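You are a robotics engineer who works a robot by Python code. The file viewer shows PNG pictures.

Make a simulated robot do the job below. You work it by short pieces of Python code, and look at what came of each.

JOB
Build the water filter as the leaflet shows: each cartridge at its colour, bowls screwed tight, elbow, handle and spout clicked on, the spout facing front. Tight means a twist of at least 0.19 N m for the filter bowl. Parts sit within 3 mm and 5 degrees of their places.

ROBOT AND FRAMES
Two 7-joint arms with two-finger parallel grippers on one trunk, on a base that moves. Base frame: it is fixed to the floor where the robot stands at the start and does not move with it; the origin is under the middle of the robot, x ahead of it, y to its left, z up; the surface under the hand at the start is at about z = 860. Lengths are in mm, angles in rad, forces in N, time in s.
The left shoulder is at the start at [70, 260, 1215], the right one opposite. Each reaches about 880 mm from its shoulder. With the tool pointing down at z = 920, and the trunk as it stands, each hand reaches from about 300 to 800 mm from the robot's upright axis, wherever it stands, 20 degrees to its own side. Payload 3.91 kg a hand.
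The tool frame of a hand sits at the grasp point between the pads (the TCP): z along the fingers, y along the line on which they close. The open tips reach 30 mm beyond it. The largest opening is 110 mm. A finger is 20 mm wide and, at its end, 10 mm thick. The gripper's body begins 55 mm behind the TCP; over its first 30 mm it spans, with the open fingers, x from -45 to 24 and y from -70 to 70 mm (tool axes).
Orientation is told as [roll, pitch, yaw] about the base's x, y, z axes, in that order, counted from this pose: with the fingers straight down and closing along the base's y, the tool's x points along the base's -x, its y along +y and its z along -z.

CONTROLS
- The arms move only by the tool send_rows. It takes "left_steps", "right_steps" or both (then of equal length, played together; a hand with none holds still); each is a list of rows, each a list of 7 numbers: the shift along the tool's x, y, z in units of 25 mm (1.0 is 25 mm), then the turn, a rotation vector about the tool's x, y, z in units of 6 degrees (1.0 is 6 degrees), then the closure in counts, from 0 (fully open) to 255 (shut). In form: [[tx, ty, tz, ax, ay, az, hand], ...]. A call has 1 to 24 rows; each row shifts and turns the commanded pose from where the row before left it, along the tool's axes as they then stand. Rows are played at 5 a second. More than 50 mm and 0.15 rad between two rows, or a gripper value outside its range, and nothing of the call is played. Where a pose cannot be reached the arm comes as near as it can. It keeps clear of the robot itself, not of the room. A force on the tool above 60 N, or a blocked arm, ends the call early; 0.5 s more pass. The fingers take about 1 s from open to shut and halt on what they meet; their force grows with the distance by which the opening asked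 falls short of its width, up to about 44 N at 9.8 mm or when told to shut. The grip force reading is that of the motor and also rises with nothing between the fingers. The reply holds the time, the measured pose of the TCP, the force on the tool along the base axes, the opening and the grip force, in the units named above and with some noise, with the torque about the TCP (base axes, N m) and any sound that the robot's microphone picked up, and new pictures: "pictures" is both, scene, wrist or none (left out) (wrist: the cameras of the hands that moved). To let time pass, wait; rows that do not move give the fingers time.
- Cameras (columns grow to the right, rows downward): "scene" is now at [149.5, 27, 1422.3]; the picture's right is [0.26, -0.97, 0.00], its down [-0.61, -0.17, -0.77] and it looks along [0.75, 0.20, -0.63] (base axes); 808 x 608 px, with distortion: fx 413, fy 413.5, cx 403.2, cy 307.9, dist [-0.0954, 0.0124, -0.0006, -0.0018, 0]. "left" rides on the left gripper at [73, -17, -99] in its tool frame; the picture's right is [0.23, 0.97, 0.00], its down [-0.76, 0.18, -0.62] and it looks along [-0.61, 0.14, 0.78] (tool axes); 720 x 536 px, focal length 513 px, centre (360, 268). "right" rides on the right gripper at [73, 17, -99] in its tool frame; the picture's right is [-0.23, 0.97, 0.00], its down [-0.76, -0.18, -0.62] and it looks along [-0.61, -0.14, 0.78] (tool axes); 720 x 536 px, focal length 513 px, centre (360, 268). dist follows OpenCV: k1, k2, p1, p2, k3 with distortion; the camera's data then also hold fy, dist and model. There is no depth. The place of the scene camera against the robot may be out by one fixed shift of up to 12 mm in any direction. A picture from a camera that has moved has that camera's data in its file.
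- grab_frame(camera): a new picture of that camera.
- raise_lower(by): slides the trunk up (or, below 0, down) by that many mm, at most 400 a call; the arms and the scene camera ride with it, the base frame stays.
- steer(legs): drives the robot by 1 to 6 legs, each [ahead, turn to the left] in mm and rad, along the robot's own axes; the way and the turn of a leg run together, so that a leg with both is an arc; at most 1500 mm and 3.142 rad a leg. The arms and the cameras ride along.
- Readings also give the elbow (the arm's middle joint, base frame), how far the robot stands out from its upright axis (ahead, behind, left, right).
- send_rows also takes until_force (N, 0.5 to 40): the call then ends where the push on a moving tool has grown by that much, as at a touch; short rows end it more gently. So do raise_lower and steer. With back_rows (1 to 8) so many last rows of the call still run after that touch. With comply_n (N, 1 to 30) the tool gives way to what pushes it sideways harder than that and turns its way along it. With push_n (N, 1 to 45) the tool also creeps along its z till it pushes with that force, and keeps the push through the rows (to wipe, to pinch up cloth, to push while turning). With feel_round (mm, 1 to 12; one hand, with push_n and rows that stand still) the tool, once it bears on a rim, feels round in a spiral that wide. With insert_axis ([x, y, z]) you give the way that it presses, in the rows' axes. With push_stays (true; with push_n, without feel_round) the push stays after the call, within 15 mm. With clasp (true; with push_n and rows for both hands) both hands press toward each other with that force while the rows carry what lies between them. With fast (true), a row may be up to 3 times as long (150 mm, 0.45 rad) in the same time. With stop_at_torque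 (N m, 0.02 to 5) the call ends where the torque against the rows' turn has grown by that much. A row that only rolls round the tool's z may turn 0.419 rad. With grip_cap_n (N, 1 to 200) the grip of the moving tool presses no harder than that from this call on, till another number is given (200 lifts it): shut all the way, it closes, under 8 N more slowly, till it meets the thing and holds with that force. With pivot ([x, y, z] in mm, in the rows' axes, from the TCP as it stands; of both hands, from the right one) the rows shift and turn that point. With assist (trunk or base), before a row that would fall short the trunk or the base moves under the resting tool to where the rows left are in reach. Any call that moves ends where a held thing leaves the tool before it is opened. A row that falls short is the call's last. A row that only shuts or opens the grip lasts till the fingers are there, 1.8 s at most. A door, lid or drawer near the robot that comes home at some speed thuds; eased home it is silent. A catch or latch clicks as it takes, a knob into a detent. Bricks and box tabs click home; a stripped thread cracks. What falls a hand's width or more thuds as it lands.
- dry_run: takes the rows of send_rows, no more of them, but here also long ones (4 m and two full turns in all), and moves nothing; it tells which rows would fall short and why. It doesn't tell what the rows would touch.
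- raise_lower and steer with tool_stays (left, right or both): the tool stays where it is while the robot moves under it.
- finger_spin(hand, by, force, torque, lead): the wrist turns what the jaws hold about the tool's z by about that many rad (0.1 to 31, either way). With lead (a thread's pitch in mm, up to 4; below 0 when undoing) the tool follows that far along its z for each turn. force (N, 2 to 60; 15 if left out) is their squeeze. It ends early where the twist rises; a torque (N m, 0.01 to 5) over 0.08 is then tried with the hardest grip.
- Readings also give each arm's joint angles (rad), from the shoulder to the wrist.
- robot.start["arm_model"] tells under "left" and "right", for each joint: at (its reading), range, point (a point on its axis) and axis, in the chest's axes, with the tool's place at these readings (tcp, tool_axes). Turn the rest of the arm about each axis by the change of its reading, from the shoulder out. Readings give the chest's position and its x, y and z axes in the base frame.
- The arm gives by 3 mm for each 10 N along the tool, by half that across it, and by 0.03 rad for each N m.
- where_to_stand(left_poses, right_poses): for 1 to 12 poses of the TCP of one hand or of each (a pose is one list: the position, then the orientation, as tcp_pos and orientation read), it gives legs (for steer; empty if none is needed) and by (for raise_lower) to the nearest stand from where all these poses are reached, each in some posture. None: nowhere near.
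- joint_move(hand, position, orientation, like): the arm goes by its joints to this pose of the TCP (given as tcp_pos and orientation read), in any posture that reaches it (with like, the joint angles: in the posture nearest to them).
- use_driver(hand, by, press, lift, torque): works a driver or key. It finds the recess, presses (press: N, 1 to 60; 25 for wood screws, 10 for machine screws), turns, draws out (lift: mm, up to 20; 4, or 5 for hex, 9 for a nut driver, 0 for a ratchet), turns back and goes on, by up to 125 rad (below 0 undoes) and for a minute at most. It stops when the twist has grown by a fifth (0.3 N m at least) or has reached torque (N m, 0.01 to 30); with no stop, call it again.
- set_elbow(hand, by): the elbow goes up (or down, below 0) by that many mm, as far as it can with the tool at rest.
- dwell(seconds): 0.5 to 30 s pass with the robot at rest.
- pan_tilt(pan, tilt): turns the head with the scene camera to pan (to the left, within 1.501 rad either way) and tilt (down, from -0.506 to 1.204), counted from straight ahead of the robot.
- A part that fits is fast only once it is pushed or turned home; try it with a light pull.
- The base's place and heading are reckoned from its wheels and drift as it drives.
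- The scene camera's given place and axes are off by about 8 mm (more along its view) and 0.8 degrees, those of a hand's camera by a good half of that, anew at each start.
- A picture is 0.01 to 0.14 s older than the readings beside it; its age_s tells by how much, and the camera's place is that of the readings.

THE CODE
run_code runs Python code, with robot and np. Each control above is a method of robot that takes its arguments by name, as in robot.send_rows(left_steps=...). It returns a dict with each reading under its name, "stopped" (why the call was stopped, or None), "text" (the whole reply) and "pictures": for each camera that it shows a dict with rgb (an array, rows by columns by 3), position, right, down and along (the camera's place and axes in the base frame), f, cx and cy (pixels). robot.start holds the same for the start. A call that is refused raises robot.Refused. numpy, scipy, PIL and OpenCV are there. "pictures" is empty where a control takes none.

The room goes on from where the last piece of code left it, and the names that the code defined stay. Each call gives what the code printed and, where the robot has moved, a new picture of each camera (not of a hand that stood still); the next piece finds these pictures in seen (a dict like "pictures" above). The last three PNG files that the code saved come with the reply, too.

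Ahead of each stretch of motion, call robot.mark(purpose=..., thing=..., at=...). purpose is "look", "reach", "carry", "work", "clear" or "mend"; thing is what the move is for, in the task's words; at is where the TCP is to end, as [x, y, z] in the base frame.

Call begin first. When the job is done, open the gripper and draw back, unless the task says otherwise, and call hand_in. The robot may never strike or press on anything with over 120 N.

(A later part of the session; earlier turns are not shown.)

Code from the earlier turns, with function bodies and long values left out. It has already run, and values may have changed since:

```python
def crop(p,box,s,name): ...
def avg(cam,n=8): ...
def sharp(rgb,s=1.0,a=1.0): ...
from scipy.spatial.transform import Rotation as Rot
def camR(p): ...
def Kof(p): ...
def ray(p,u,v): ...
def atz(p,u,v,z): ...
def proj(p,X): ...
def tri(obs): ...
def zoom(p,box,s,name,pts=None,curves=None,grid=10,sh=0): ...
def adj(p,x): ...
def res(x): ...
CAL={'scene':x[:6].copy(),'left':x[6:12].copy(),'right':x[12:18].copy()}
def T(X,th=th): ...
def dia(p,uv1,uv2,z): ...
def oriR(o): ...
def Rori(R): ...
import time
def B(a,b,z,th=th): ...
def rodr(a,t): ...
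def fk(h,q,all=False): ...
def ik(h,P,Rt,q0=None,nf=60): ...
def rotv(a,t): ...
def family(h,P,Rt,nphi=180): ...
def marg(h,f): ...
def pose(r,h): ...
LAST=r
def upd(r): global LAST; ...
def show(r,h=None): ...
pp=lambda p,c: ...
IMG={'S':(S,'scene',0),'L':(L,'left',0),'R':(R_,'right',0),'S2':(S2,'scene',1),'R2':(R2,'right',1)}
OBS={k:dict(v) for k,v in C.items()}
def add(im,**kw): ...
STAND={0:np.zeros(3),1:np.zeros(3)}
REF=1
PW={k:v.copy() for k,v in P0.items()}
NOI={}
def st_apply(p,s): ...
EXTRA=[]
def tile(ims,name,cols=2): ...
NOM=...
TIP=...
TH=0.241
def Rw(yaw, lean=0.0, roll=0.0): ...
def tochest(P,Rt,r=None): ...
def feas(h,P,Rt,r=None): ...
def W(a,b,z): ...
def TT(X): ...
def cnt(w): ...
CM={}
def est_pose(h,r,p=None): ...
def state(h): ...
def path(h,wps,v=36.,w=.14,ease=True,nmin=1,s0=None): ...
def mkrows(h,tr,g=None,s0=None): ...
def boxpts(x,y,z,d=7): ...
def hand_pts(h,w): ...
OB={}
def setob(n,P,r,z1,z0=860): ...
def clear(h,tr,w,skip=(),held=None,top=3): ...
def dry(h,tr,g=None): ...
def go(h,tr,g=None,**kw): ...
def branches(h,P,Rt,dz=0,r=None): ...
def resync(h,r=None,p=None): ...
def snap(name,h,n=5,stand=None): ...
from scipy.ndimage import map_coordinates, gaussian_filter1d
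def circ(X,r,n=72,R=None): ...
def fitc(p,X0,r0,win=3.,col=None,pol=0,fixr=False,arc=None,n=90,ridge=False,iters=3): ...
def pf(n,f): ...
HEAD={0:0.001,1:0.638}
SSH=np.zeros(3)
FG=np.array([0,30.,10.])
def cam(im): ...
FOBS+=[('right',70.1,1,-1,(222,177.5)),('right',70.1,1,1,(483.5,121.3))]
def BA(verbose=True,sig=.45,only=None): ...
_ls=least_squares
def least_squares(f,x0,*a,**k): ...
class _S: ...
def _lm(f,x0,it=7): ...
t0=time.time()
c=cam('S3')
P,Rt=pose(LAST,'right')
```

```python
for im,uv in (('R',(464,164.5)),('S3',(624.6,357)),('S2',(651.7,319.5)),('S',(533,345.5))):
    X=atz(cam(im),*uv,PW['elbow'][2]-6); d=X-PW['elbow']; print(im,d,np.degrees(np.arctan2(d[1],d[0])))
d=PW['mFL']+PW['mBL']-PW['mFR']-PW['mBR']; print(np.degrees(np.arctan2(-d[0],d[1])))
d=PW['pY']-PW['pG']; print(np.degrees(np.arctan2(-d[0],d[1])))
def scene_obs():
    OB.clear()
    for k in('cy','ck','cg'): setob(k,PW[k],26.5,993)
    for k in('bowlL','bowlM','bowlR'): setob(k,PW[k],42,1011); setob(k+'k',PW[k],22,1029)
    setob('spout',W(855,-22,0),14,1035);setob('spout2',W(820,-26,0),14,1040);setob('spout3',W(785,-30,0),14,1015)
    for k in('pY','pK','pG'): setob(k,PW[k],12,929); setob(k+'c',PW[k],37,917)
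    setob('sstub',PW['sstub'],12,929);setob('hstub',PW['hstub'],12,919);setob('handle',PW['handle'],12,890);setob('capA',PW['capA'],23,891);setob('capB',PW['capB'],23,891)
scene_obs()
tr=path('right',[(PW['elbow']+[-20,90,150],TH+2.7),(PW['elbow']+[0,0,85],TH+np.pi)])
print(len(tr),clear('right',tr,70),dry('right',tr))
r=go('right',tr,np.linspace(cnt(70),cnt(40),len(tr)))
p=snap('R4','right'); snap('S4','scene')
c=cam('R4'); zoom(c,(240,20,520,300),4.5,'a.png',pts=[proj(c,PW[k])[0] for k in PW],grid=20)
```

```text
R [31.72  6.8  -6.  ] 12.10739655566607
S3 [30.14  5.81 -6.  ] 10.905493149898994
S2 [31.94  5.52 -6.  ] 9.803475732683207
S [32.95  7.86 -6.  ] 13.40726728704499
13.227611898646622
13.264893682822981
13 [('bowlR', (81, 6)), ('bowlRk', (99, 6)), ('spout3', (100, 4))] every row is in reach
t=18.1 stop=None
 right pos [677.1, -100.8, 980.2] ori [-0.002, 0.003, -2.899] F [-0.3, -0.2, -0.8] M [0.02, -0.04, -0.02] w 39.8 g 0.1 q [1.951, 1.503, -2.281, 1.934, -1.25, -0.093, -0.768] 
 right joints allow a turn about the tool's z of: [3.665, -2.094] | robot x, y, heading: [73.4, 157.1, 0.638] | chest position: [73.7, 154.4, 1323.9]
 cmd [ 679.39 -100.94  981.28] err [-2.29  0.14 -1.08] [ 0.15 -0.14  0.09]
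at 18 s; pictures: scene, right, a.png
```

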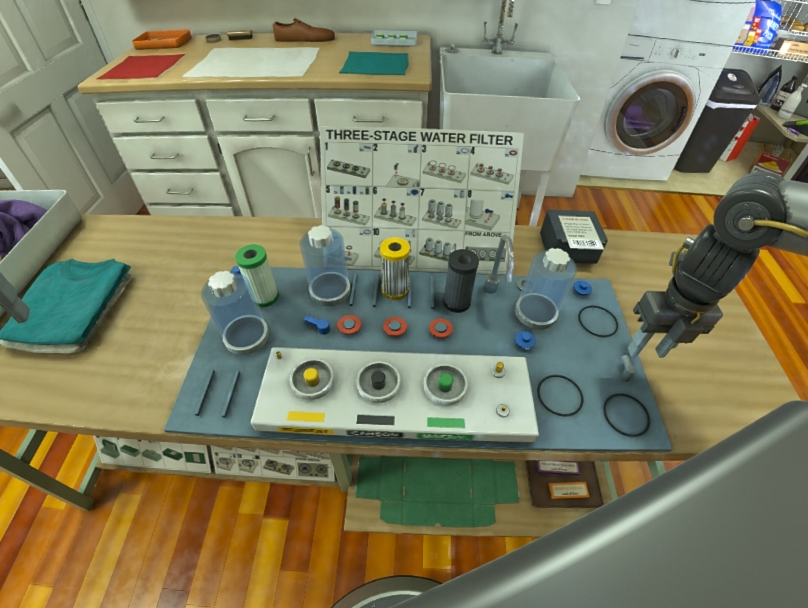

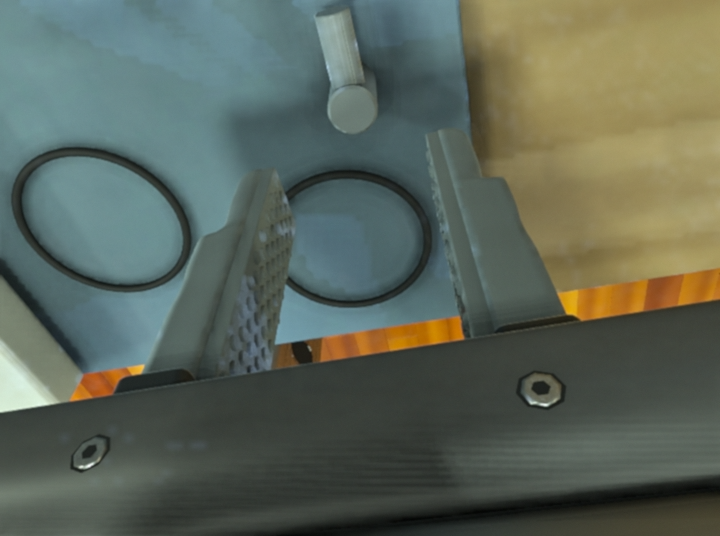

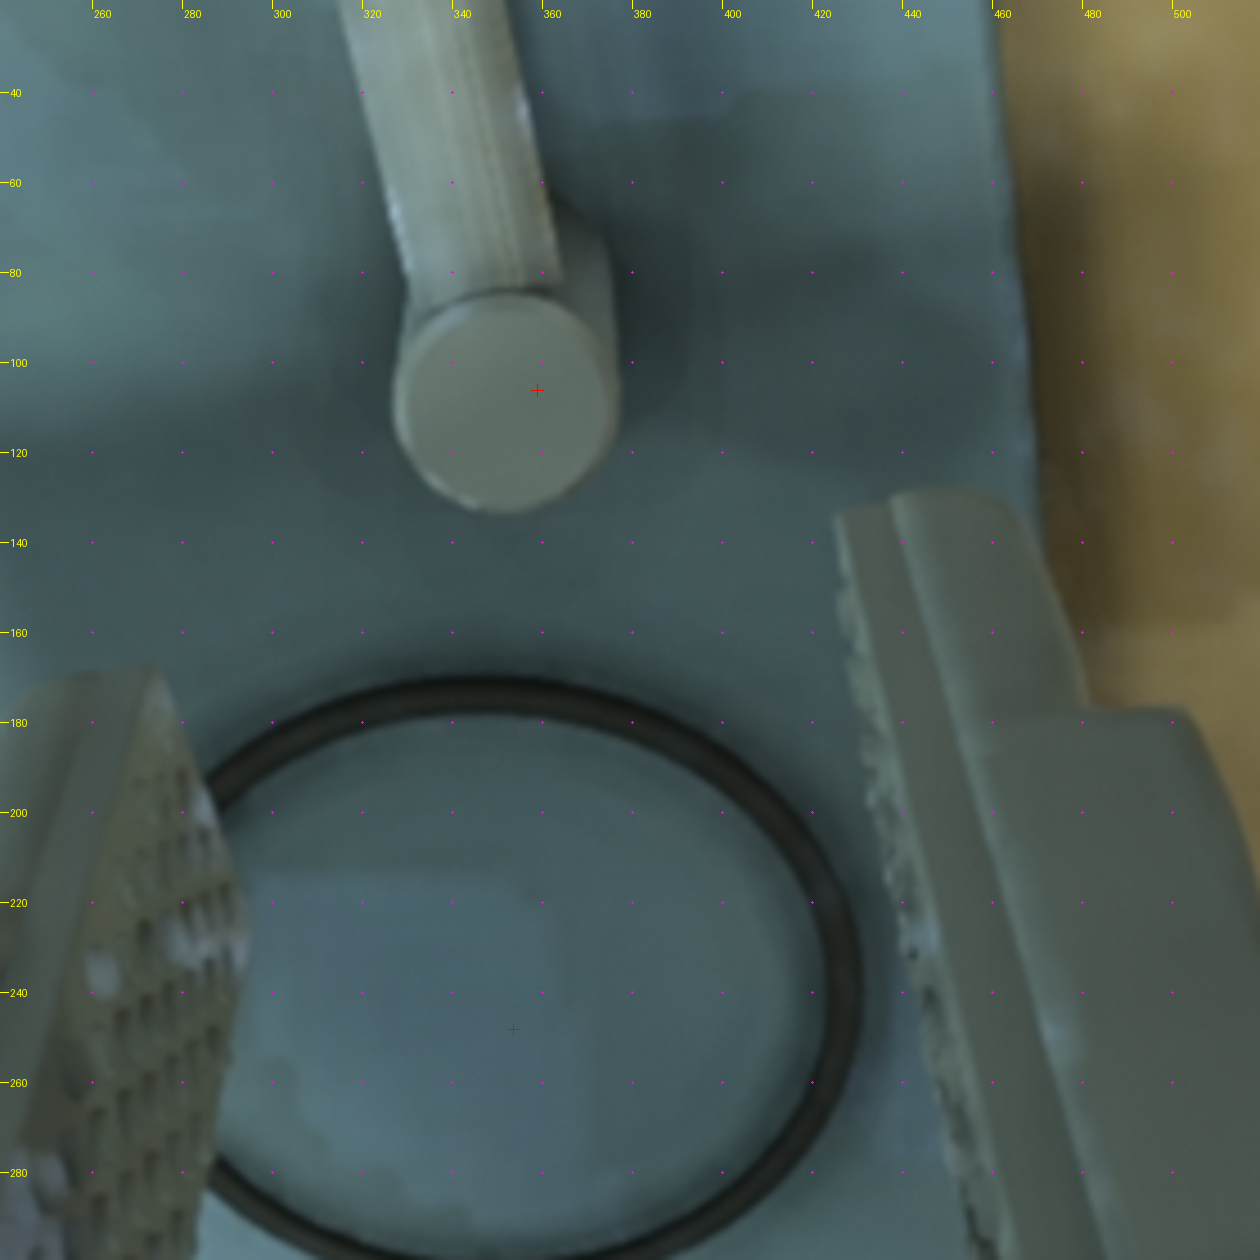

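```python
for k,ims in (('o1',['S','S2','S3','S4','R','R4']),('o2',['S','S2','S3','S4','R','R4']),('o3',['S','S2','S3','S4','R'])):
    for im in ims:
        f=fitc(im,PW[k],40.5,win=7,ridge=1.2); pf(k+' '+im,f)
        if f['inl']>30: OBS[k][im]=(*f['uv'],.3 if f['inl']>60 else .6)
f=fitc('R4',atz(cam('R4'),351.7,109,PW['elbow'][2]),9.3,win=1.2); pf('elbow',f); OBS['elbow']['R4']=(*f['uv'],.4)
FOBS+=[('right',39.8,1,-1,(274.7,167.3)),('right',39.8,1,1,(425,134)),('right',39.8,-1,-1,(295.5,226))]
BA(only=['elbow','o1','o2','o3','estub','pY','pK','pG','mBL','mFR'])
for i in NOI: print(i,NOI[i][:3],np.degrees(NOI[i][3:]))
c=cam('R4'); zoom(c,(290,0,400,140),9,'a.png',curves=[f['c']],grid=10)
```

```text
o1 S [608.32  19.38 870.48] T [ 595.37 -126.37] r 39.49 uv [463.9  384.55] inl 90/90
o1 S2 [608.34  19.25 870.48] T [ 595.35 -126.5 ] r 39.47 uv [580.9  360.87] inl 90/90
o1 S3 [607.91  19.55 870.48] T [ 595.01 -126.11] r 39.45 uv [559.57 395.12] inl 90/90
o1 S4 [608.21  19.52 870.48] T [ 595.29 -126.21] r 39.42 uv [559.8  394.57] inl 90/90
o1 R [608.42  18.77 870.48] T [ 595.32 -126.99] r 39.36 uv [604.45 -13.97] inl 37/90
o1 R4 [609.41  22.04 870.48] T [ 597.05 -124.05] r 39.51 uv [105.4  224.17] inl 66/90
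o2 S [598.13 -99.26 871.33] T [ 557.15 -239.14] r 39.30 uv [533.74 401.82] inl 90/90
o2 S2 [598.28 -98.88 871.33] T [ 557.39 -238.81] r 39.30 uv [655.98 382.24] inl 90/90
o2 S3 [597.88 -98.68 871.33] T [ 557.05 -238.52] r 39.33 uv [625.87 414.67] inl 90/90
o2 S4 [598.28 -98.69 871.33] T [ 557.43 -238.63] r 39.31 uv [626.21 414.14] inl 90/90
o2 R [598.82 -99.66 871.33] T [ 557.73 -239.7 ] r 39.37 uv [433.77  16.13] inl 52/90
o2 R4 [600.74 -96.18 871.33] T [ 560.42 -236.78] r 39.36 uv [347.97 242.63] inl 57/90
o3 S [804.15 -53.73 870.91] T [ 768.08 -244.1 ] r 39.19 uv [511.71 317.69] inl 90/90
o3 S2 [804.37 -53.21 870.91] T [ 768.42 -243.65] r 39.23 uv [618.83 283.96] inl 90/90
o3 S3 [803.81 -53.38 870.91] T [ 767.84 -243.69] r 39.27 uv [597.52 321.12] inl 90/90
o3 S4 [804.27 -53.24 870.91] T [ 768.32 -243.66] r 39.29 uv [597.75 320.51] inl 90/90
o3 R [805.13 -53.95 870.91] T [ 768.98 -244.55] r 39.45 uv [514.86 233.21] inl 90/90
elbow [678.02 -98.37 896.28] T [ 634.94 -257.36] r 9.14 uv [351.82 109.84] inl 67/90
cost 41.89938056965925 177 SSH [-2.04 -0.88 -1.84] FG [ 0.93 29.61  9.79] [0.26 1.24 0.11]
scene [ 2.76  4.93 -9.44] [-0.72  0.7   0.04] +- [2.59 3.1  3.58] [0.17 0.13 0.11]
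left [-2.01  0.19  3.81] [-0.26  0.09  0.28] +- [0.52 0.88 1.18] [0.18 0.17 0.1 ]
right [0.7  2.41 3.98] [ 0.01  0.15 -0.1 ] +- [0.35 0.82 1.22] [0.13 0.12 0.09]
stand 0 [4.08 1.73] -0.9923714276507731
  elbow [678.06 -99.22 897.64] T [ 634.78 -258.19] sd [0.8 0.7 1.8] e 0.7
     o3 [805.   -52.13 870.27] T [ 769.29 -242.76] sd [1.2 0.8 2.1] e 0.2
  estub [527.   517.19 918.79] T [635.21 376.47] sd [1.  1.3 2.1] e 0.3
    mBL [544.44 541.76 904.36] T [658.01 396.16] sd [1.  1.5 2.2] e 0.3
     pY [499.57 440.8  930.27] T [590.34 308.83] sd [1.9 1.9 3.2] e 0.1
     pK [525.26 331.97 928.93] T [589.31 197.01] sd [0.8 0.9 1.7] e 0.4
     pG [550.91 223.19 927.92] T [588.25  85.26] sd [0.7 0.7 1.8] e 0.3
     o1 [608.55  20.87 869.99] T [ 595.94 -124.98] sd [0.7 0.7 1.7] e 0.2
     o2 [599.05 -97.51 869.88] T [ 558.46 -237.67] sd [0.9 0.7 1.8] e 0.5
    mFR [504.85  60.86 904.14] T [504.79 -61.39] sd [1.7 0.9 2.8] e 0.5
S [ 0.35 -0.02  0.02] [ 0.    0.02 -0.04]
L [-0.22  0.35  0.26] [-0.03  0.02 -0.  ]
R [ 0.3 -0.7 -0.2] [0.06 0.02 0.02]
S2 [-0.09  0.18 -0.35] [-0.   -0.02 -0.01]
R2 [-0.16 -0.06  0.07] [-0.01 -0.03 -0.01]
R3 [-0.49  0.57  0.13] [-0.03 -0.02 -0.05]
S3 [-0.13 -0.02  0.24] [-0.02  0.02  0.04]
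R4 [0.61 0.22 0.  ] [-0.02  0.06 -0.02]
S4 [-0.02  0.07 -0.03] [-0.    0.    0.01]
at 18 s; pictures: a.png
```

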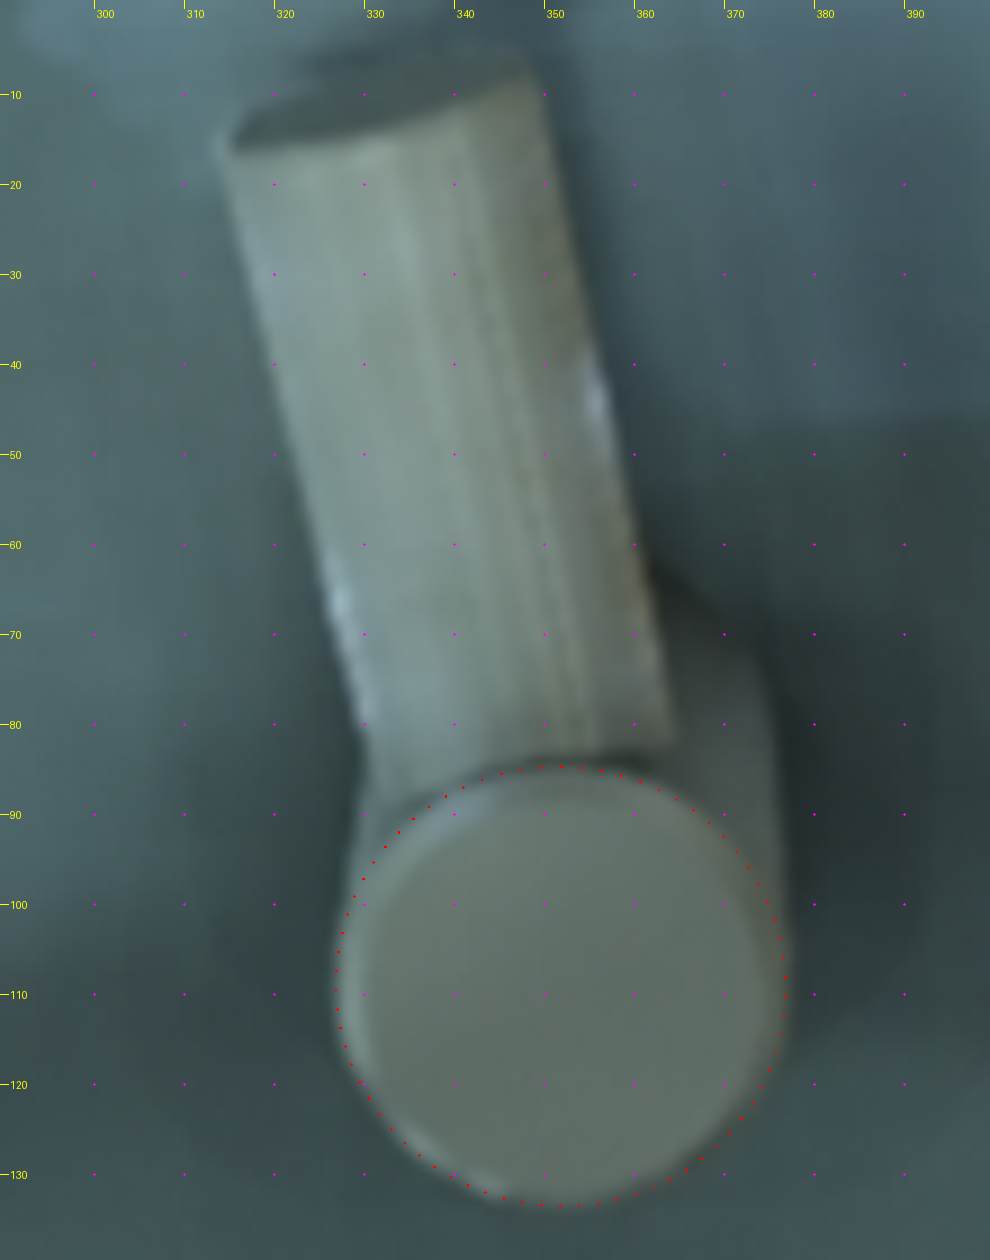

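```python
def tcam(h): return adj(NOM[h],CAL[h])
def meas_pose(p,h):
    r=p['read']; P,Rt=est_pose(h,r,p); Rc=camR(p)@camR(NOM[h]).T
    return P,Rot.from_matrix([Rt,Rc]).mean().as_matrix()
def crel(im,z=None):
    """camera placed by the commanded x,y and the measured height and axes"""
    p,h,s=IMG[im]; P,Rt=meas_pose(p,h); t=tcam(h); q=dict(p)
    Pc=np.array([*p['cmd']['P'][:2],P[2] if z is None else z]); q['position']=Pc+Rt@t['position']
    q['right'],q['down'],q['along']=(Rt@camR(t)).T; q['tcp']=Pc; q['Rt']=Rt; q['zb']=Pc[2]-p['cmd']['P'][2]; return q
c=crel('R4'); print(c['zb'],meas_pose(IMG['R4'][0],'right')[0]-CM['right']['P'])
f=fitc(c,atz(c,351.8,109.8,897.6),9.1,win=1); pf('elbow',f)
d=atz(c,331.7,11.5,890.6)-atz(c,347.5,83,890.6); print(np.degrees(np.arctan2(d[1],d[0])))
d=atz(c,331.7,11.5,890.6)-f['X']; ye=np.arctan2(d[1],d[0]); print(np.degrees(ye),d)
G=np.array([*f['X'][:2],913.6-c['zb']])
tr=path('right',[(G+[0,0,25],TH+np.pi-.02),(G,TH+np.pi-.02)],v=25)
print(len(tr),dry('right',tr))
r=go('right',tr,np.linspace(cnt(40),cnt(30),len(tr)))
def hold(h,g,n=1,**kw):
    return go(h,np.array([state(h)]*n),g,**kw)
r=hold('right',255)
p=snap('R5','right')
zoom(crel('R5'),(260,40,460,260),5,'a.png',grid=10)
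```

```text
-0.5013078942315587 [-2.06 -0.18 -0.5 ]
elbow [679.37 -98.76 897.6 ] T [ 636.17 -258.05] r 9.01 uv [351.81 109.85] inl 68/90
12.550274649865418
12.69634980226379 [30.91  6.96 -7.  ]
5 every row is in reach
t=20.4 stop=None
 right pos [677.5, -98.4, 914.3] ori [0.002, -0.002, -2.922] F [-0.9, -0.2, -0.3] M [0.0, 0.01, -0.03] w 30.2 g 0.1 q [1.7, 1.421, -2.276, 1.845, -1.012, -0.127, -0.775] 
 right joints allow a turn about the tool's z of: [3.665, -2.269] | robot x, y, heading: [73.5, 157.1, 0.638] | chest position: [73.7, 154.9, 1318.0]
 cmd [679.37 -98.76 914.1 ] err [-1.87  0.36  0.2 ] [-0.14  0.09 -0.08]
t=21.2 stop=None
 right pos [677.3, -98.9, 914.6] ori [0.002, -0.002, -2.92] F [0.2, 0.3, -0.4] M [0.03, 0.0, -0.02] w 16.4 g 43.7 q [1.7, 1.422, -2.276, 1.847, -1.012, -0.129, -0.773] 
 right joints allow a turn about the tool's z of: [3.665, -2.269] | robot x, y, heading: [73.5, 157.1, 0.638] | chest position: [73.7, 154.9, 1318.0]
 cmd [679.37 -98.76 914.1 ] err [-2.07 -0.14  0.5 ] [-0.14  0.09  0.03]
at 21 s; pictures: scene, right, a.png
```

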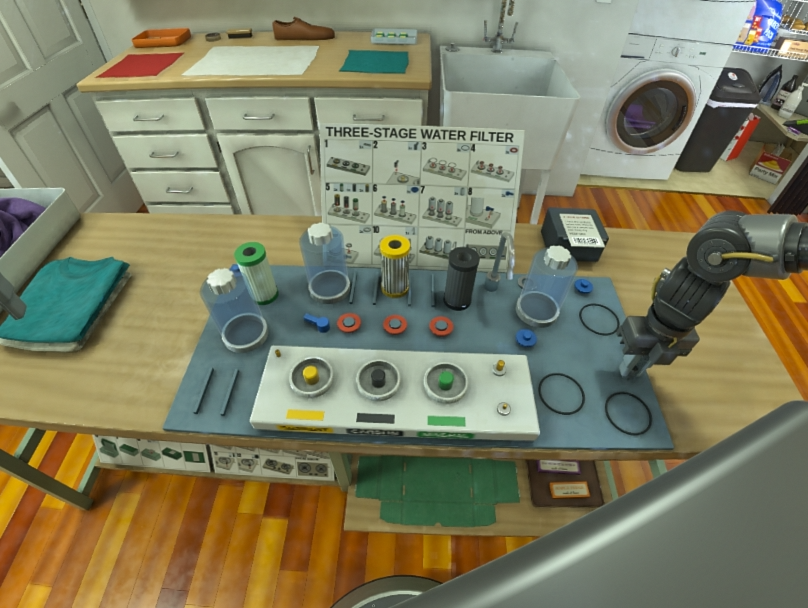

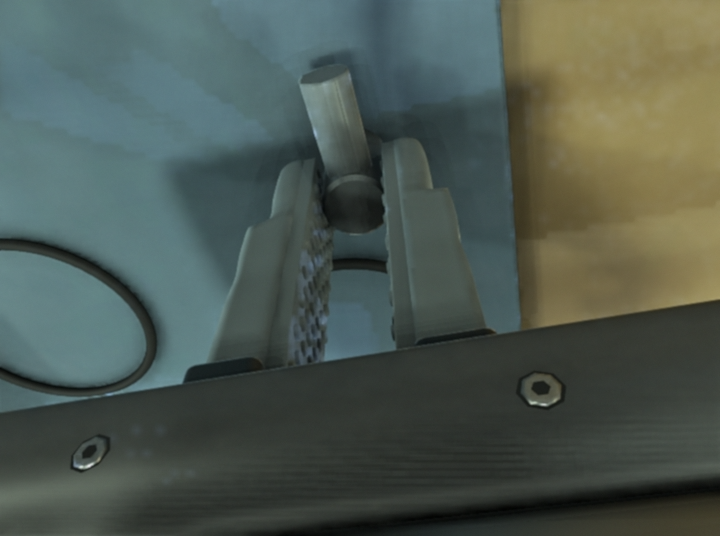

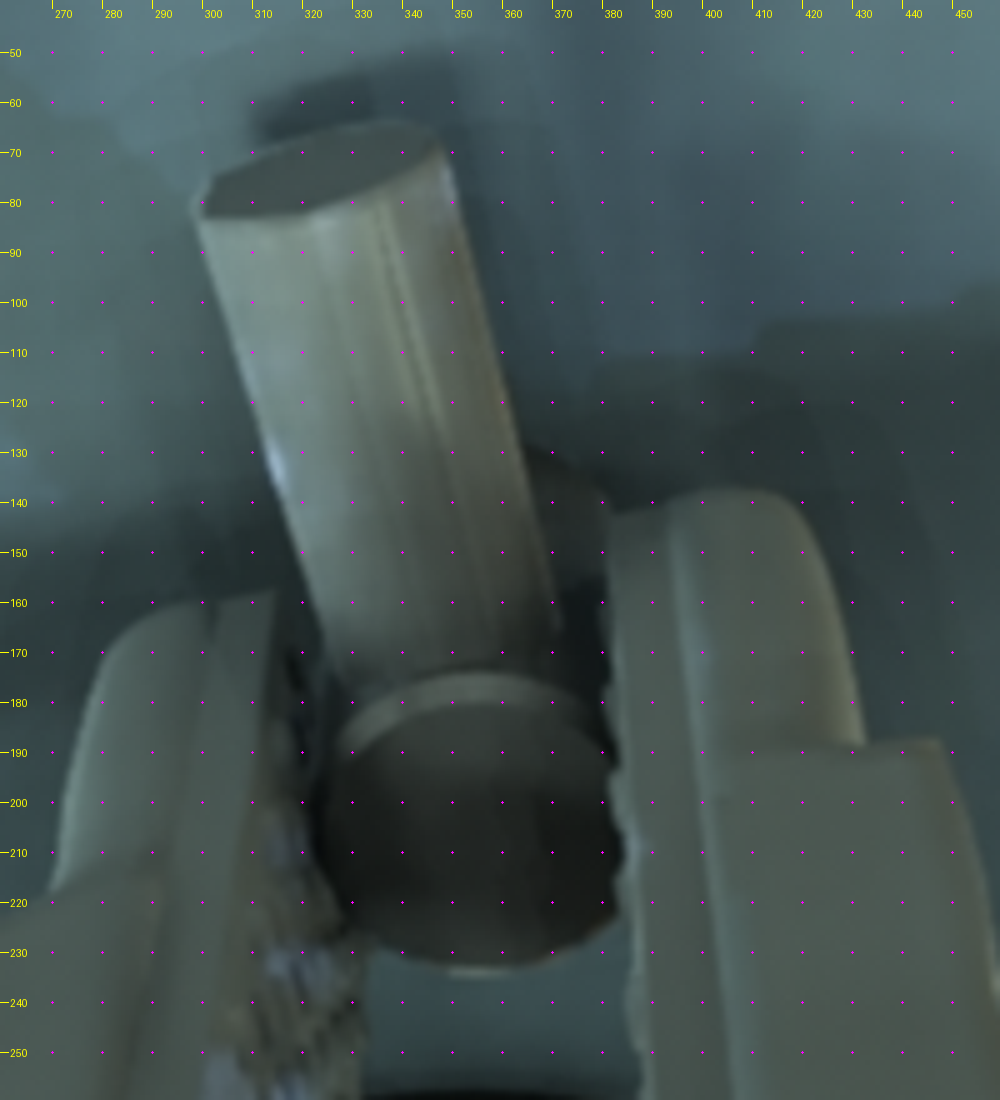

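```python
def tc(im):
    p,h,s=IMG[im]; t=tcam(h); t['rgb']=p['rgb']; return t
t=tc('R5')
for z in (15,16.5,18):
    f=fitc(t,atz(t,356,206,z),9,win=1.0,arc=[(120,240),(-50,50)]); print(z,f['X'],f['r'],f['inl'],f['n'])
e0=atz(t,356,206,16.5); e1=atz(t,323.5,74.5,23.5); e2=atz(t,347.5,164,23.5); print(e0,e1,e2,np.degrees(np.arctan2(*(e1-e0)[1::-1])),np.degrees(np.arctan2(*(e1-e2)[1::-1])))
TH=np.radians(13.2)
robot.mark(purpose="carry",thing="elbow",at=[527,517,951])
c0=CM['right']['P']; Ge=PW['estub']+[1,0,0]
tr=path('right',[(c0+[0,0,45],),(W(590,-100,1000),),(W(595,250,1015),),(np.array([Ge[0],Ge[1],1010]),TH+np.pi)])
held=boxpts((-9,33),(-9,9),(16,47))
print(len(tr),clear('right',tr,18,held=held),dry('right',tr))
```

```text
15 [ 1.56  0.23 15.  ] 8.779207122395151 47 55
16.5 [ 0.67  0.01 16.5 ] 8.890134825691035 45 55
18 [-0.23 -0.2  18.  ] 9.01361085703301 45 55
[ 0.32  0.   16.5 ] [32.41 -0.21 23.5 ] [ 8.99 -0.26 23.5 ] -0.3830469328337019 0.11164890048292173
22 [('sstub', (30, 8)), ('pG', (35, 11)), ('pY', (38, 18))] every row is in reach
at 21 s; pictures: scene
```

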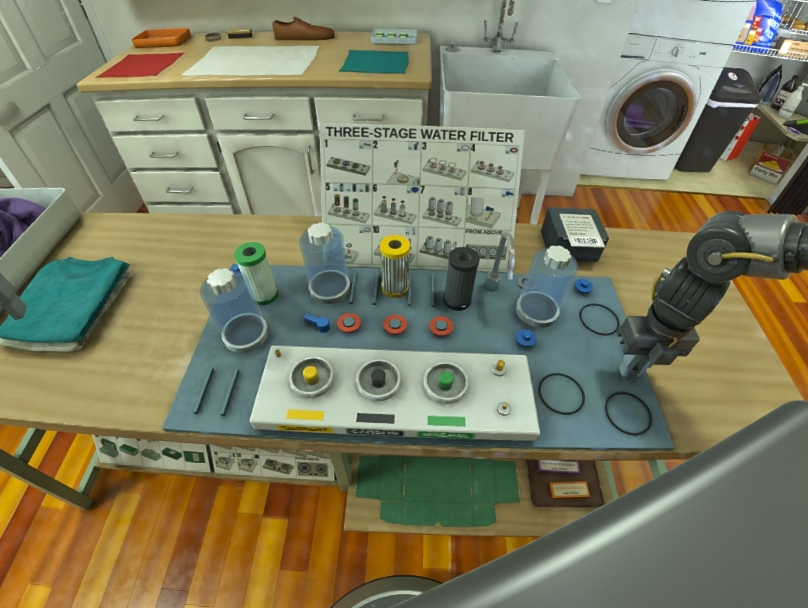

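```python
eb=np.array([-np.sin(TH),np.cos(TH),0]); ea=np.array([np.cos(TH),np.sin(TH),0]); ez=np.array([0,0,1.])
Hv=np.array([Ge[0],Ge[1],992])-33*eb
tr=path('right',[(c0+[0,0,45],),(W(610,-100,1005),),(W(620,200,1008),),(Hv,TH+np.pi)])
print(len(tr),clear('right',tr,18,held=held),dry('right',tr))
r=go('right',tr)
p=snap('R6','right'); snap('S6','scene')
c=cam('R6'); zoom(c,(160,20,460,260),4.5,'a.png',pts=[proj(c,PW[k])[0] for k in PW],grid=20)
```

```text
21 [('pYc', (29, 20)), ('pY', (30, 18)), ('sstub', (31, 9))] every row is in reach
t=25.9 stop=None
 right pos [533.7, 485.6, 992.4] ori [-0.007, 0.003, -2.911] F [0.3, 0.5, 0.0] M [0.06, 0.05, -0.03] w 16.4 g 44.2 q [1.627, -0.086, -1.972, 1.175, -1.21, 0.202, 0.122] 
 right joints allow a turn about the tool's z of: [2.967, -3.491] | robot x, y, heading: [73.5, 157.1, 0.638] | chest position: [72.8, 155.3, 1321.4]
 cmd [535.54 485.07 992.  ] err [-1.84  0.53  0.4 ] [ 0.43 -0.08  0.01]
at 26 s; pictures: scene, right, a.png
```

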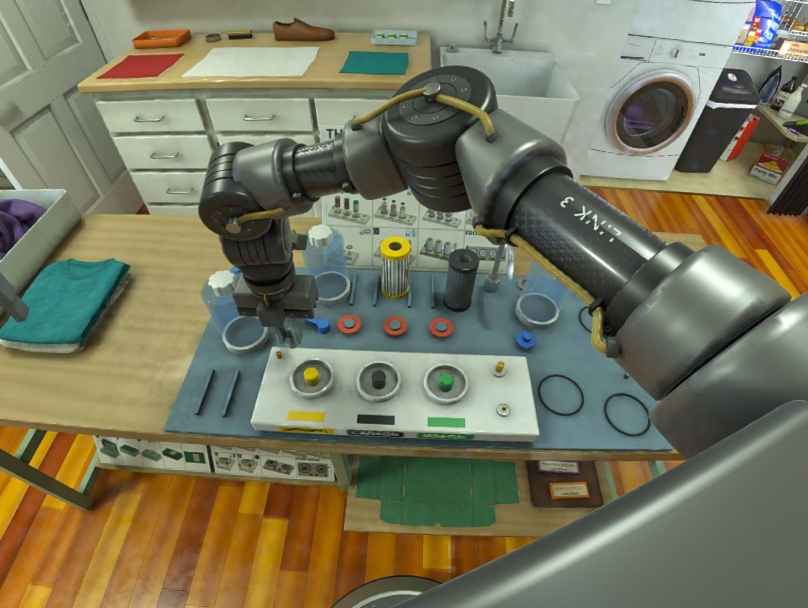

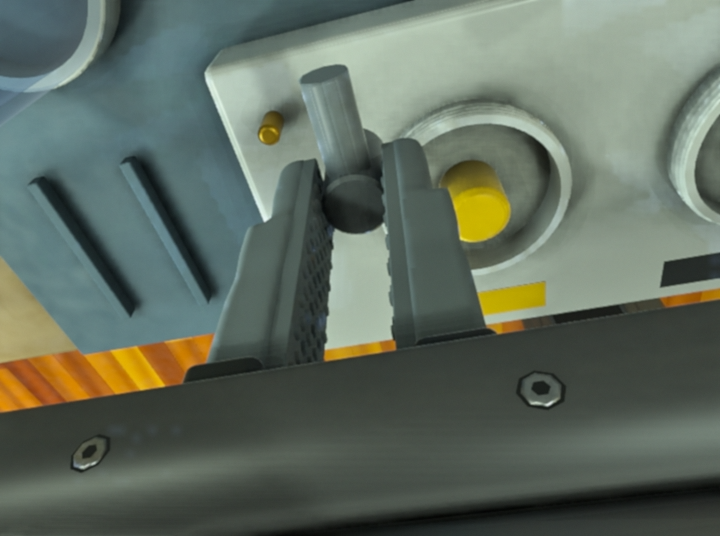

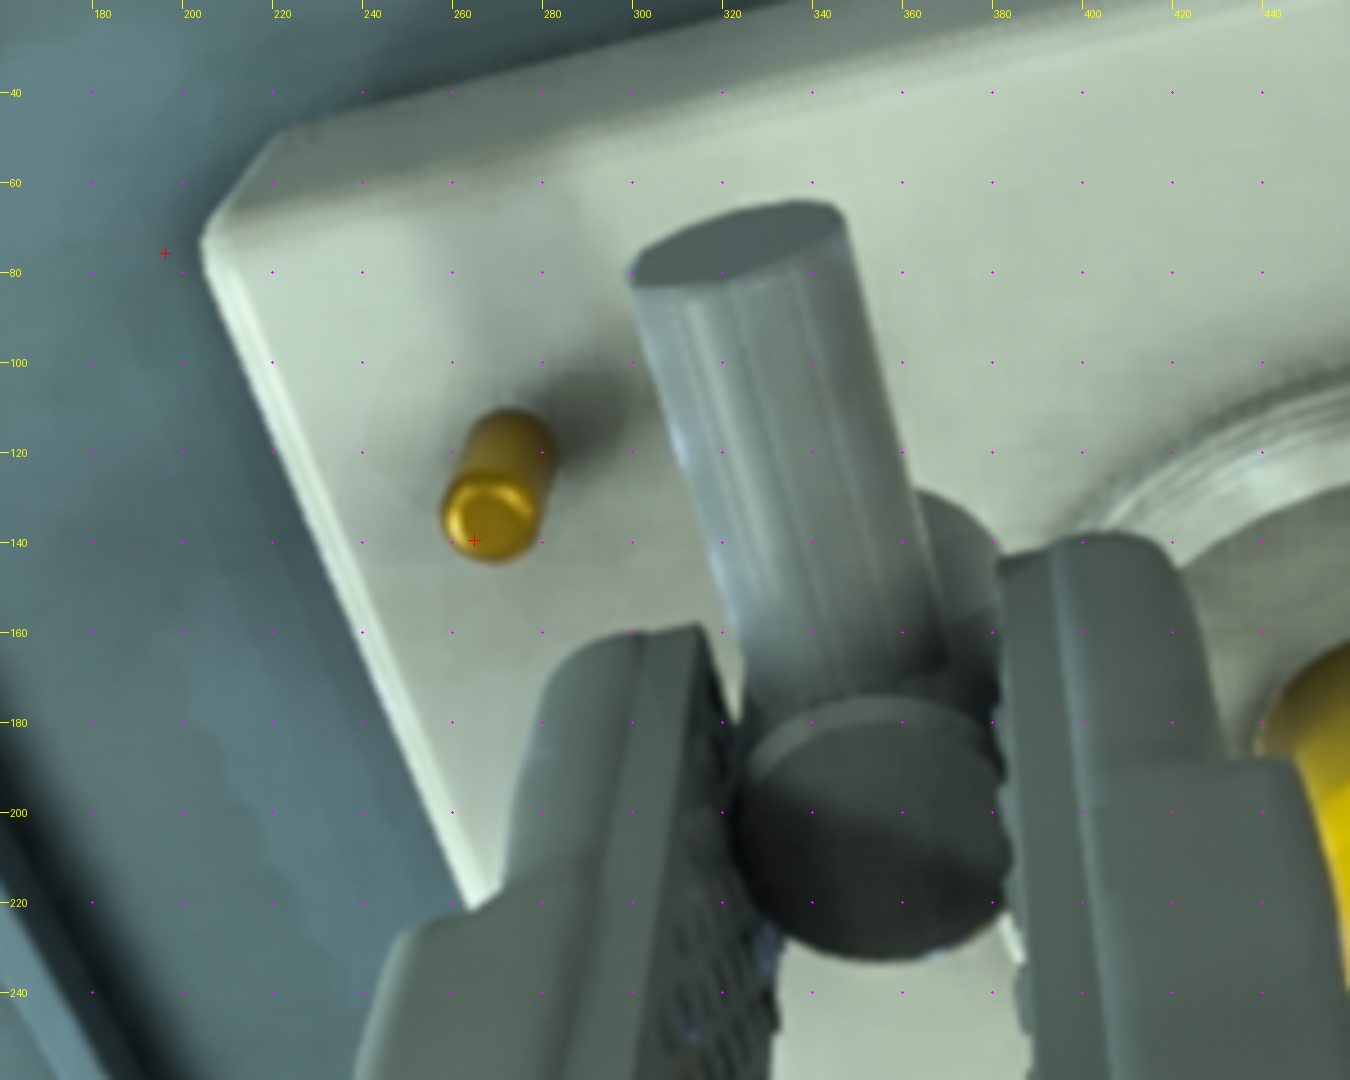

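```python
add('R6',estub=(268.4,136.2))
c=cam('R6'); f=fitc(c,atz(c,481,214,PW['pY'][2]-1.5),12,win=1.5,col=(1,1,-2),pol=-1,arc=[(130,330)]); pf('pY',f); cv=[f['E']]
for k in 'YKG':
    for im in ('S','S2','S3','S4','R3','R6','L'):
        c=cam(im); X0=np.array([*PW['p'+k][:2],916.]); uv=proj(c,X0)[0]
        if im in('R3','R6','L') and (im,k) not in (('R3','K'),('R3','G'),('R6','Y')): continue
        g=fitc(c,X0,32.5,win=2.5,pol=1); pf('c'+k+' '+im,g)
        OBS.setdefault('c'+k,{})[im]=(*g['uv'],.5 if im[0]=='R' else .7)
        if im=='R6': cv.append(g['E'])
zoom(cam('R6'),(380,70,600,300),5,'a.png',curves=cv,grid=10)
BA(only=['estub','pY','pK','pG','cY','cK','cG','mBL','o1','o2','o3'])
for i in NOI: print(i,NOI[i][:3],np.degrees(NOI[i][3:]))
```

```text
pY [502.49 440.5  928.77] T [589.8  314.12] r 11.90 uv [476.72 214.72] inl 44/50
cY S [502.55 444.64 916.  ] T [590.8  318.14] r 32.19 uv [202.52 365.51] inl 90/90
cY S2 [502.37 443.28 916.  ] T [590.32 316.85] r 32.43 uv [299.56 337.35] inl 90/90
cY S3 [502.15 442.87 916.  ] T [590.01 316.5 ] r 32.29 uv [311.46 376.78] inl 90/90
cY S4 [501.98 443.08 916.  ] T [589.89 316.74] r 32.29 uv [311.06 376.17] inl 90/90
cY R6 [499.27 438.98 916.  ] T [586.32 313.38] r 33.00 uv [473.7  204.01] inl 54/90
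cK S [528.19 334.52 916.  ] T [590.62 205.06] r 32.38 uv [269.19 367.1 ] inl 90/90
cK S2 [528.05 333.19 916.  ] T [590.18 203.81] r 32.44 uv [375.54 340.45] inl 90/90
cK S3 [527.54 333.08 916.  ] T [589.66 203.82] r 32.21 uv [378.02 379.78] inl 90/90
cK S4 [527.67 333.14 916.  ] T [589.81 203.85] r 32.28 uv [377.88 379.08] inl 90/90
cK R3 [524.11 335.13 916.  ] T [586.79 206.6 ] r 32.75 uv [433.33 260.95] inl 90/90
cG S [553.82 224.5  916.  ] T [590.45  92.11] r 32.38 uv [337.77 368.38] inl 90/90
cG S2 [553.63 223.15 916.  ] T [589.96  90.84] r 32.44 uv [452.4 343.4] inl 90/90
cG S3 [552.98 223.24 916.  ] T [589.35  91.06] r 32.39 uv [445.3  382.41] inl 90/90
cG S4 [553.18 223.25 916.  ] T [589.55  91.04] r 32.33 uv [445.31 381.72] inl 90/90
cG R3 [550.26 224.26 916.  ] T [586.93  92.68] r 32.78 uv [432.8   89.96] inl 90/90
cost 43.131490597635135 200 SSH [-2.44 -1.28 -1.96] FG [ 0.9  29.58  9.78] [0.25 1.24 0.11]
scene [ 2.66  4.59 -8.45] [-0.7   0.72  0.03] +- [2.56 3.07 3.45] [0.17 0.13 0.11]
left [-1.84  0.18  3.88] [-0.27  0.03  0.27] +- [0.5  0.88 1.18] [0.18 0.16 0.1 ]
right [0.84 2.4  4.07] [ 0.01  0.09 -0.11] +- [0.34 0.82 1.2 ] [0.13 0.11 0.09]
stand 0 [4.47 1.78] -0.9921145964746292
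     o3 [805.08 -52.23 870.78] T [ 771.88 -234.69] sd [1.2 0.8 2.1] e 0.2
  estub [527.66 516.54 918.79] T [631.67 382.4 ] sd [0.7 0.8 1.8] e 0.3
    mBL [545.06 540.99 904.49] T [654.19 402.23] sd [0.9 1.1 2.1] e 0.3
     pY [500.15 440.09 930.47] T [587.43 314.25] sd [1.8 1.7 3.1] e 0.1
     pK [525.76 331.39 929.2 ] T [587.54 202.58] sd [0.7 0.7 1.7] e 0.4
     pG [551.31 222.79 928.29] T [587.62  91.01] sd [0.6 0.6 1.7] e 0.3
     o1 [608.88  20.71 870.48] T [ 597.52 -118.88] sd [0.7 0.6 1.7] e 0.2
     o2 [599.39 -97.48 870.37] T [ 561.3  -231.77] sd [0.8 0.7 1.7] e 0.6
     cY [500.87 440.63 919.73] T [588.25 314.62] sd [0.8 0.7 1.7] e 0.3
     cK [525.79 331.56 920.3 ] T [587.61 202.73] sd [0.7 0.8 1.7] e 0.1
     cG [551.36 222.65 919.98] T [587.63  90.87] sd [0.6 0.7 1.8] e 0.1
S [ 0.31 -0.01  0.02] [-0.    0.02 -0.04]
L [-0.42  0.27  0.35] [-0.03  0.   -0.  ]
R [ 0.46 -0.69 -0.31] [0.06 0.04 0.02]
S2 [-0.08  0.11 -0.41] [ 0.   -0.02 -0.  ]
R2 [-0.49 -0.03  0.22] [-0.01 -0.06 -0.01]
R3 [-0.59  0.33  0.03] [-0.01 -0.02 -0.05]
S3 [-0.13 -0.02  0.24] [-0.02  0.02  0.04]
R4 [ 0.64  0.2  -0.07] [-0.02  0.07 -0.02]
S4 [0.01 0.1  0.04] [-0.01  0.    0.01]
R6 [-0.55  0.47  0.17] [-0.02 -0.02 -0.  ]
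at 26 s; pictures: a.png
```

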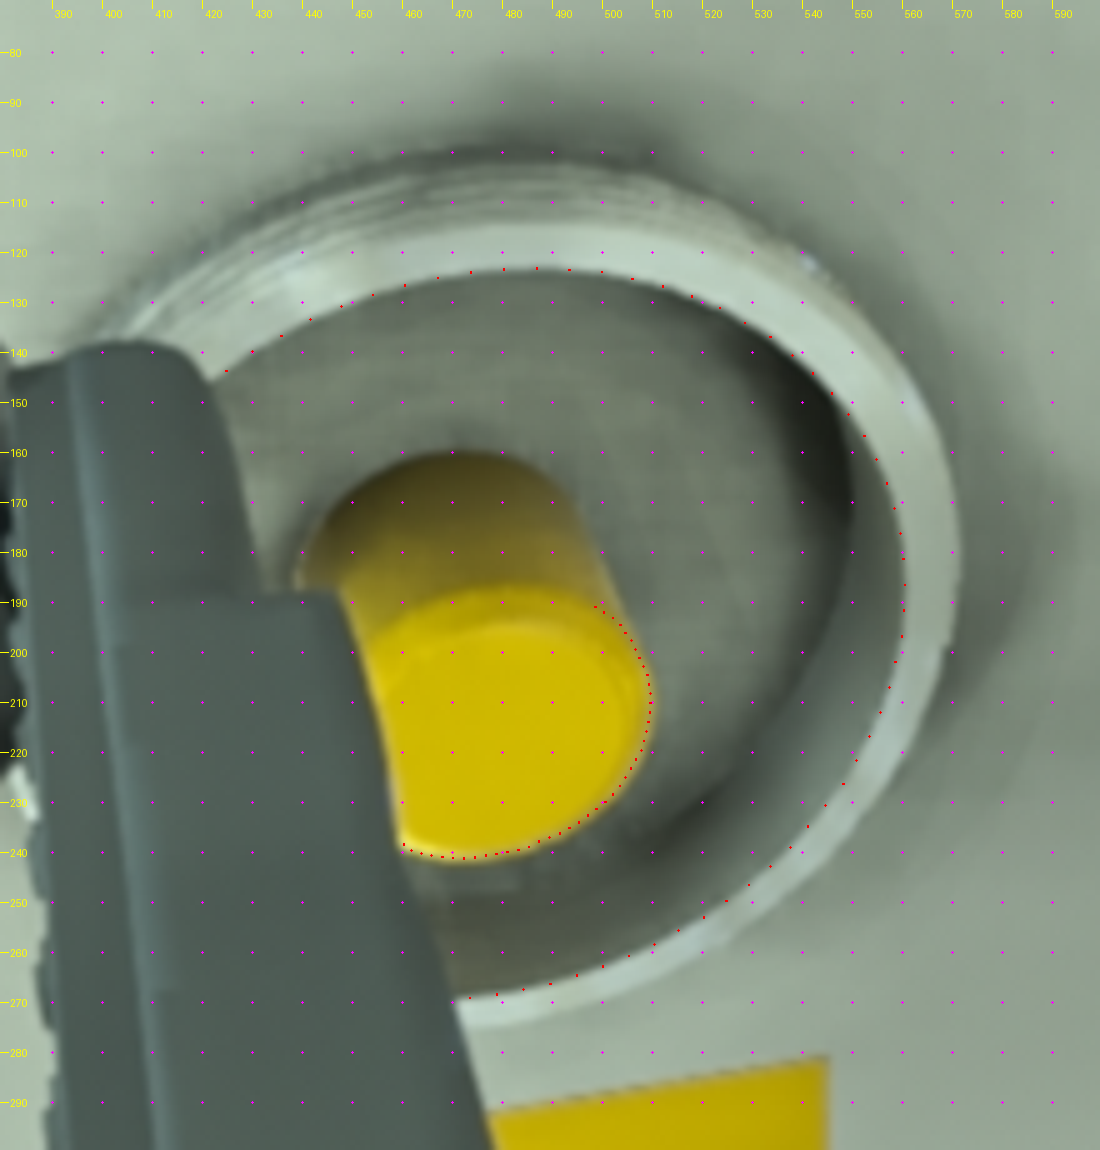

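```python
c=crel('R6'); Xs=atz(c,268.4,136.2,918.8); print(Xs,c['zb'],meas_pose(IMG['R6'][0],'right')[0]-CM['right']['P'])
t=tc('R6'); e0=atz(t,356,206,16.5); off=c['Rt']@np.array([e0[0],0,46.3]); print(off)
G=Xs-off-[0,0,c['zb']]; print(G)   # elbow's bottom at the stub's top
tr=path('right',[(G+[0,0,14],),(G+[0,0,4],)],v=16)
tr2=path('right',[(G+[0,0,-16],)],s0=tr[-1]); print(clear('right',np.vstack([tr,tr2]),18))
r=go('right',tr)
robot.mark(purpose="work",thing="elbow",at=[float(x) for x in G+[0,0,-15]])
r=go('right',path('right',[(G+[0,0,-16],)],v=2.5,ease=False),until_force=5)
p=snap('R7','right')
```

```text
[529.58 516.79 918.8 ] -0.3385960203831928 [-2.04  0.38 -0.34]
[  0.33   0.34 -46.3 ]
[529.26 516.45 965.44]
[('bowlL', (9, 6)), ('bowlLk', (24, 6)), ('pYc', (24, 6))]
t=27.4 stop=None
 right pos [527.1, 516.1, 968.7] ori [-0.003, 0.0, -2.912] F [-1.0, -0.6, -0.1] M [0.01, -0.01, 0.02] w 16.4 g 43.9 q [1.573, -0.208, -2.033, 0.944, -1.185, 0.267, 0.04] 
 right joints allow a turn about the tool's z of: [3.142, -3.491] | robot x, y, heading: [73.5, 157.1, 0.638] | chest position: [72.8, 155.2, 1321.4]
 cmd [529.26 516.45 969.44] err [-2.16 -0.35 -0.74] [ 0.17  0.04 -0.05]
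t=29.4 stop=None
 right pos [527.7, 516.0, 949.6] ori [-0.006, 0.0, -2.912] F [-1.5, 2.0, 0.5] M [0.07, 0.11, 0.01] w 16.4 g 43.7 q [1.538, -0.216, -2.053, 0.911, -1.161, 0.257, 0.026] 
 right joints allow a turn about the tool's z of: [3.316, -3.316] | robot x, y, heading: [73.5, 157.1, 0.638] | chest position: [72.7, 155.5, 1321.4]
 cmd [529.26 516.45 949.44] err [-1.56 -0.45  0.16] [ 0.33  0.08 -0.05]
at 29 s; pictures: scene, right
```

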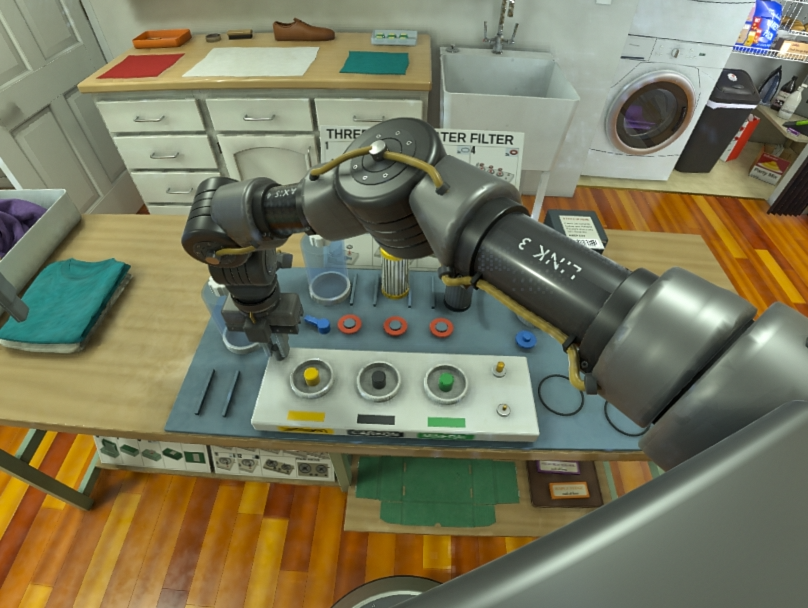

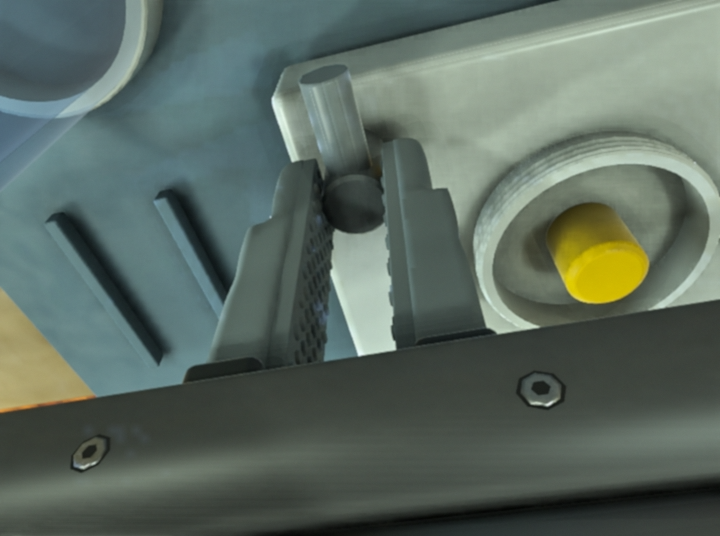

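```python
r=go('right',path('right',[(CM['right']['P']+[0,0,-8],)],v=1.2,ease=False),until_force=20)
print(r['text'])
```

```text
t=31.1 stop=None
 right pos [527.7, 517.1, 951.6] ori [-0.006, 0.001, -2.912] F [-0.6, 4.8, 18.6] M [-0.05, 0.01, 0.01] w 16.4 g 44.1 q [1.534, -0.223, -2.058, 0.895, -1.161, 0.262, 0.019] 
 right joints allow a turn about the tool's z of: [3.316, -3.316] | robot x, y, heading: [73.5, 157.1, 0.638] | chest position: [71.5, 155.4, 1322.9] | heard: snap
 cmd [529.26 516.45 941.44] err [-1.56  0.65 10.16] [ 0.35  0.02 -0.05]
clock: 31.1
left_tcp_pos: [308.5, 747.6, 1199.1]
left_orientation: [-0.002, 0.001, 0.637]
left_force: [0.3, 0.0, -0.3]
left_moment: [-0.01, 0.0, -0.01]
left_width: 110.1
left_grip_force: 0.1
left_joint angles: [2.21, 0.627, -2.206, 1.67, -1.295, 0.48, 2.517]
left_elbow: [72.6, 730.0, 1500.5]
right_tcp_pos: [527.7, 517.1, 951.6]
right_orientation: [-0.006, 0.001, -2.912]
right_force: [-0.6, 4.8, 18.6]
right_moment: [-0.05, 0.01, 0.01]
right_width: 16.4
right_grip_force: 44.1
right_joint angles: [1.534, -0.223, -2.058, 0.895, -1.161, 0.262, 0.019]
right_elbow: [509.0, 291.8, 1294.0]
right joints allow a turn about the tool's z of: [3.316, -3.316]
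trunk travel left (down, up): [-835.0, 105.0]
robot x, y, heading: [73.5, 157.1, 0.638]
stands out: [667.0, 284.0, 546.0, 327.0]
chest position: [71.5, 155.4, 1322.9]
chest axes: [[0.8038, 0.5949, 0.0013], [-0.5949, 0.8038, -0.0007], [-0.0015, -0.0002, 1.0]]
head pan, tilt: [-0.36, 0.85]
heard: snap
at 31 s; pictures: scene
```

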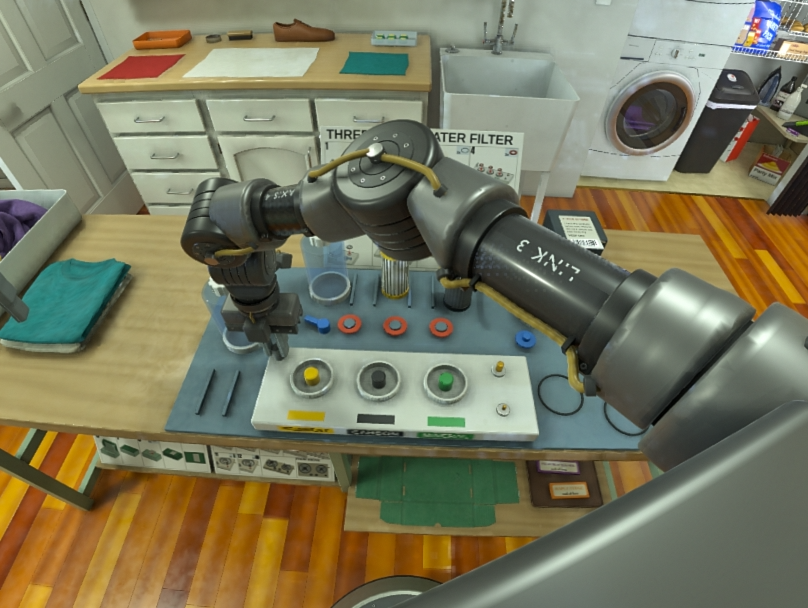

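```python
r=go('right',np.vstack([path('right',[(CM['right']['P']+[0,0,10],)],v=4,ease=False)]))
p=snap('R8','right')
zoom(tc('R8'),(260,40,460,260),4,'a.png',grid=10)
```

```text
t=32.0 stop=None
 right pos [527.8, 517.2, 951.6] ori [-0.005, 0.0, -2.912] F [-1.8, 2.7, -2.9] M [0.07, 0.0, -0.02] w 16.4 g 44.3 q [1.538, -0.218, -2.049, 0.913, -1.164, 0.255, 0.026] 
 right joints allow a turn about the tool's z of: [3.142, -3.316] | robot x, y, heading: [73.5, 157.1, 0.638] | chest position: [73.2, 156.1, 1322.1]
 cmd [529.26 516.45 951.44] err [-1.46  0.75  0.16] [ 0.28  0.07 -0.05]
at 32 s; pictures: scene, a.png
```

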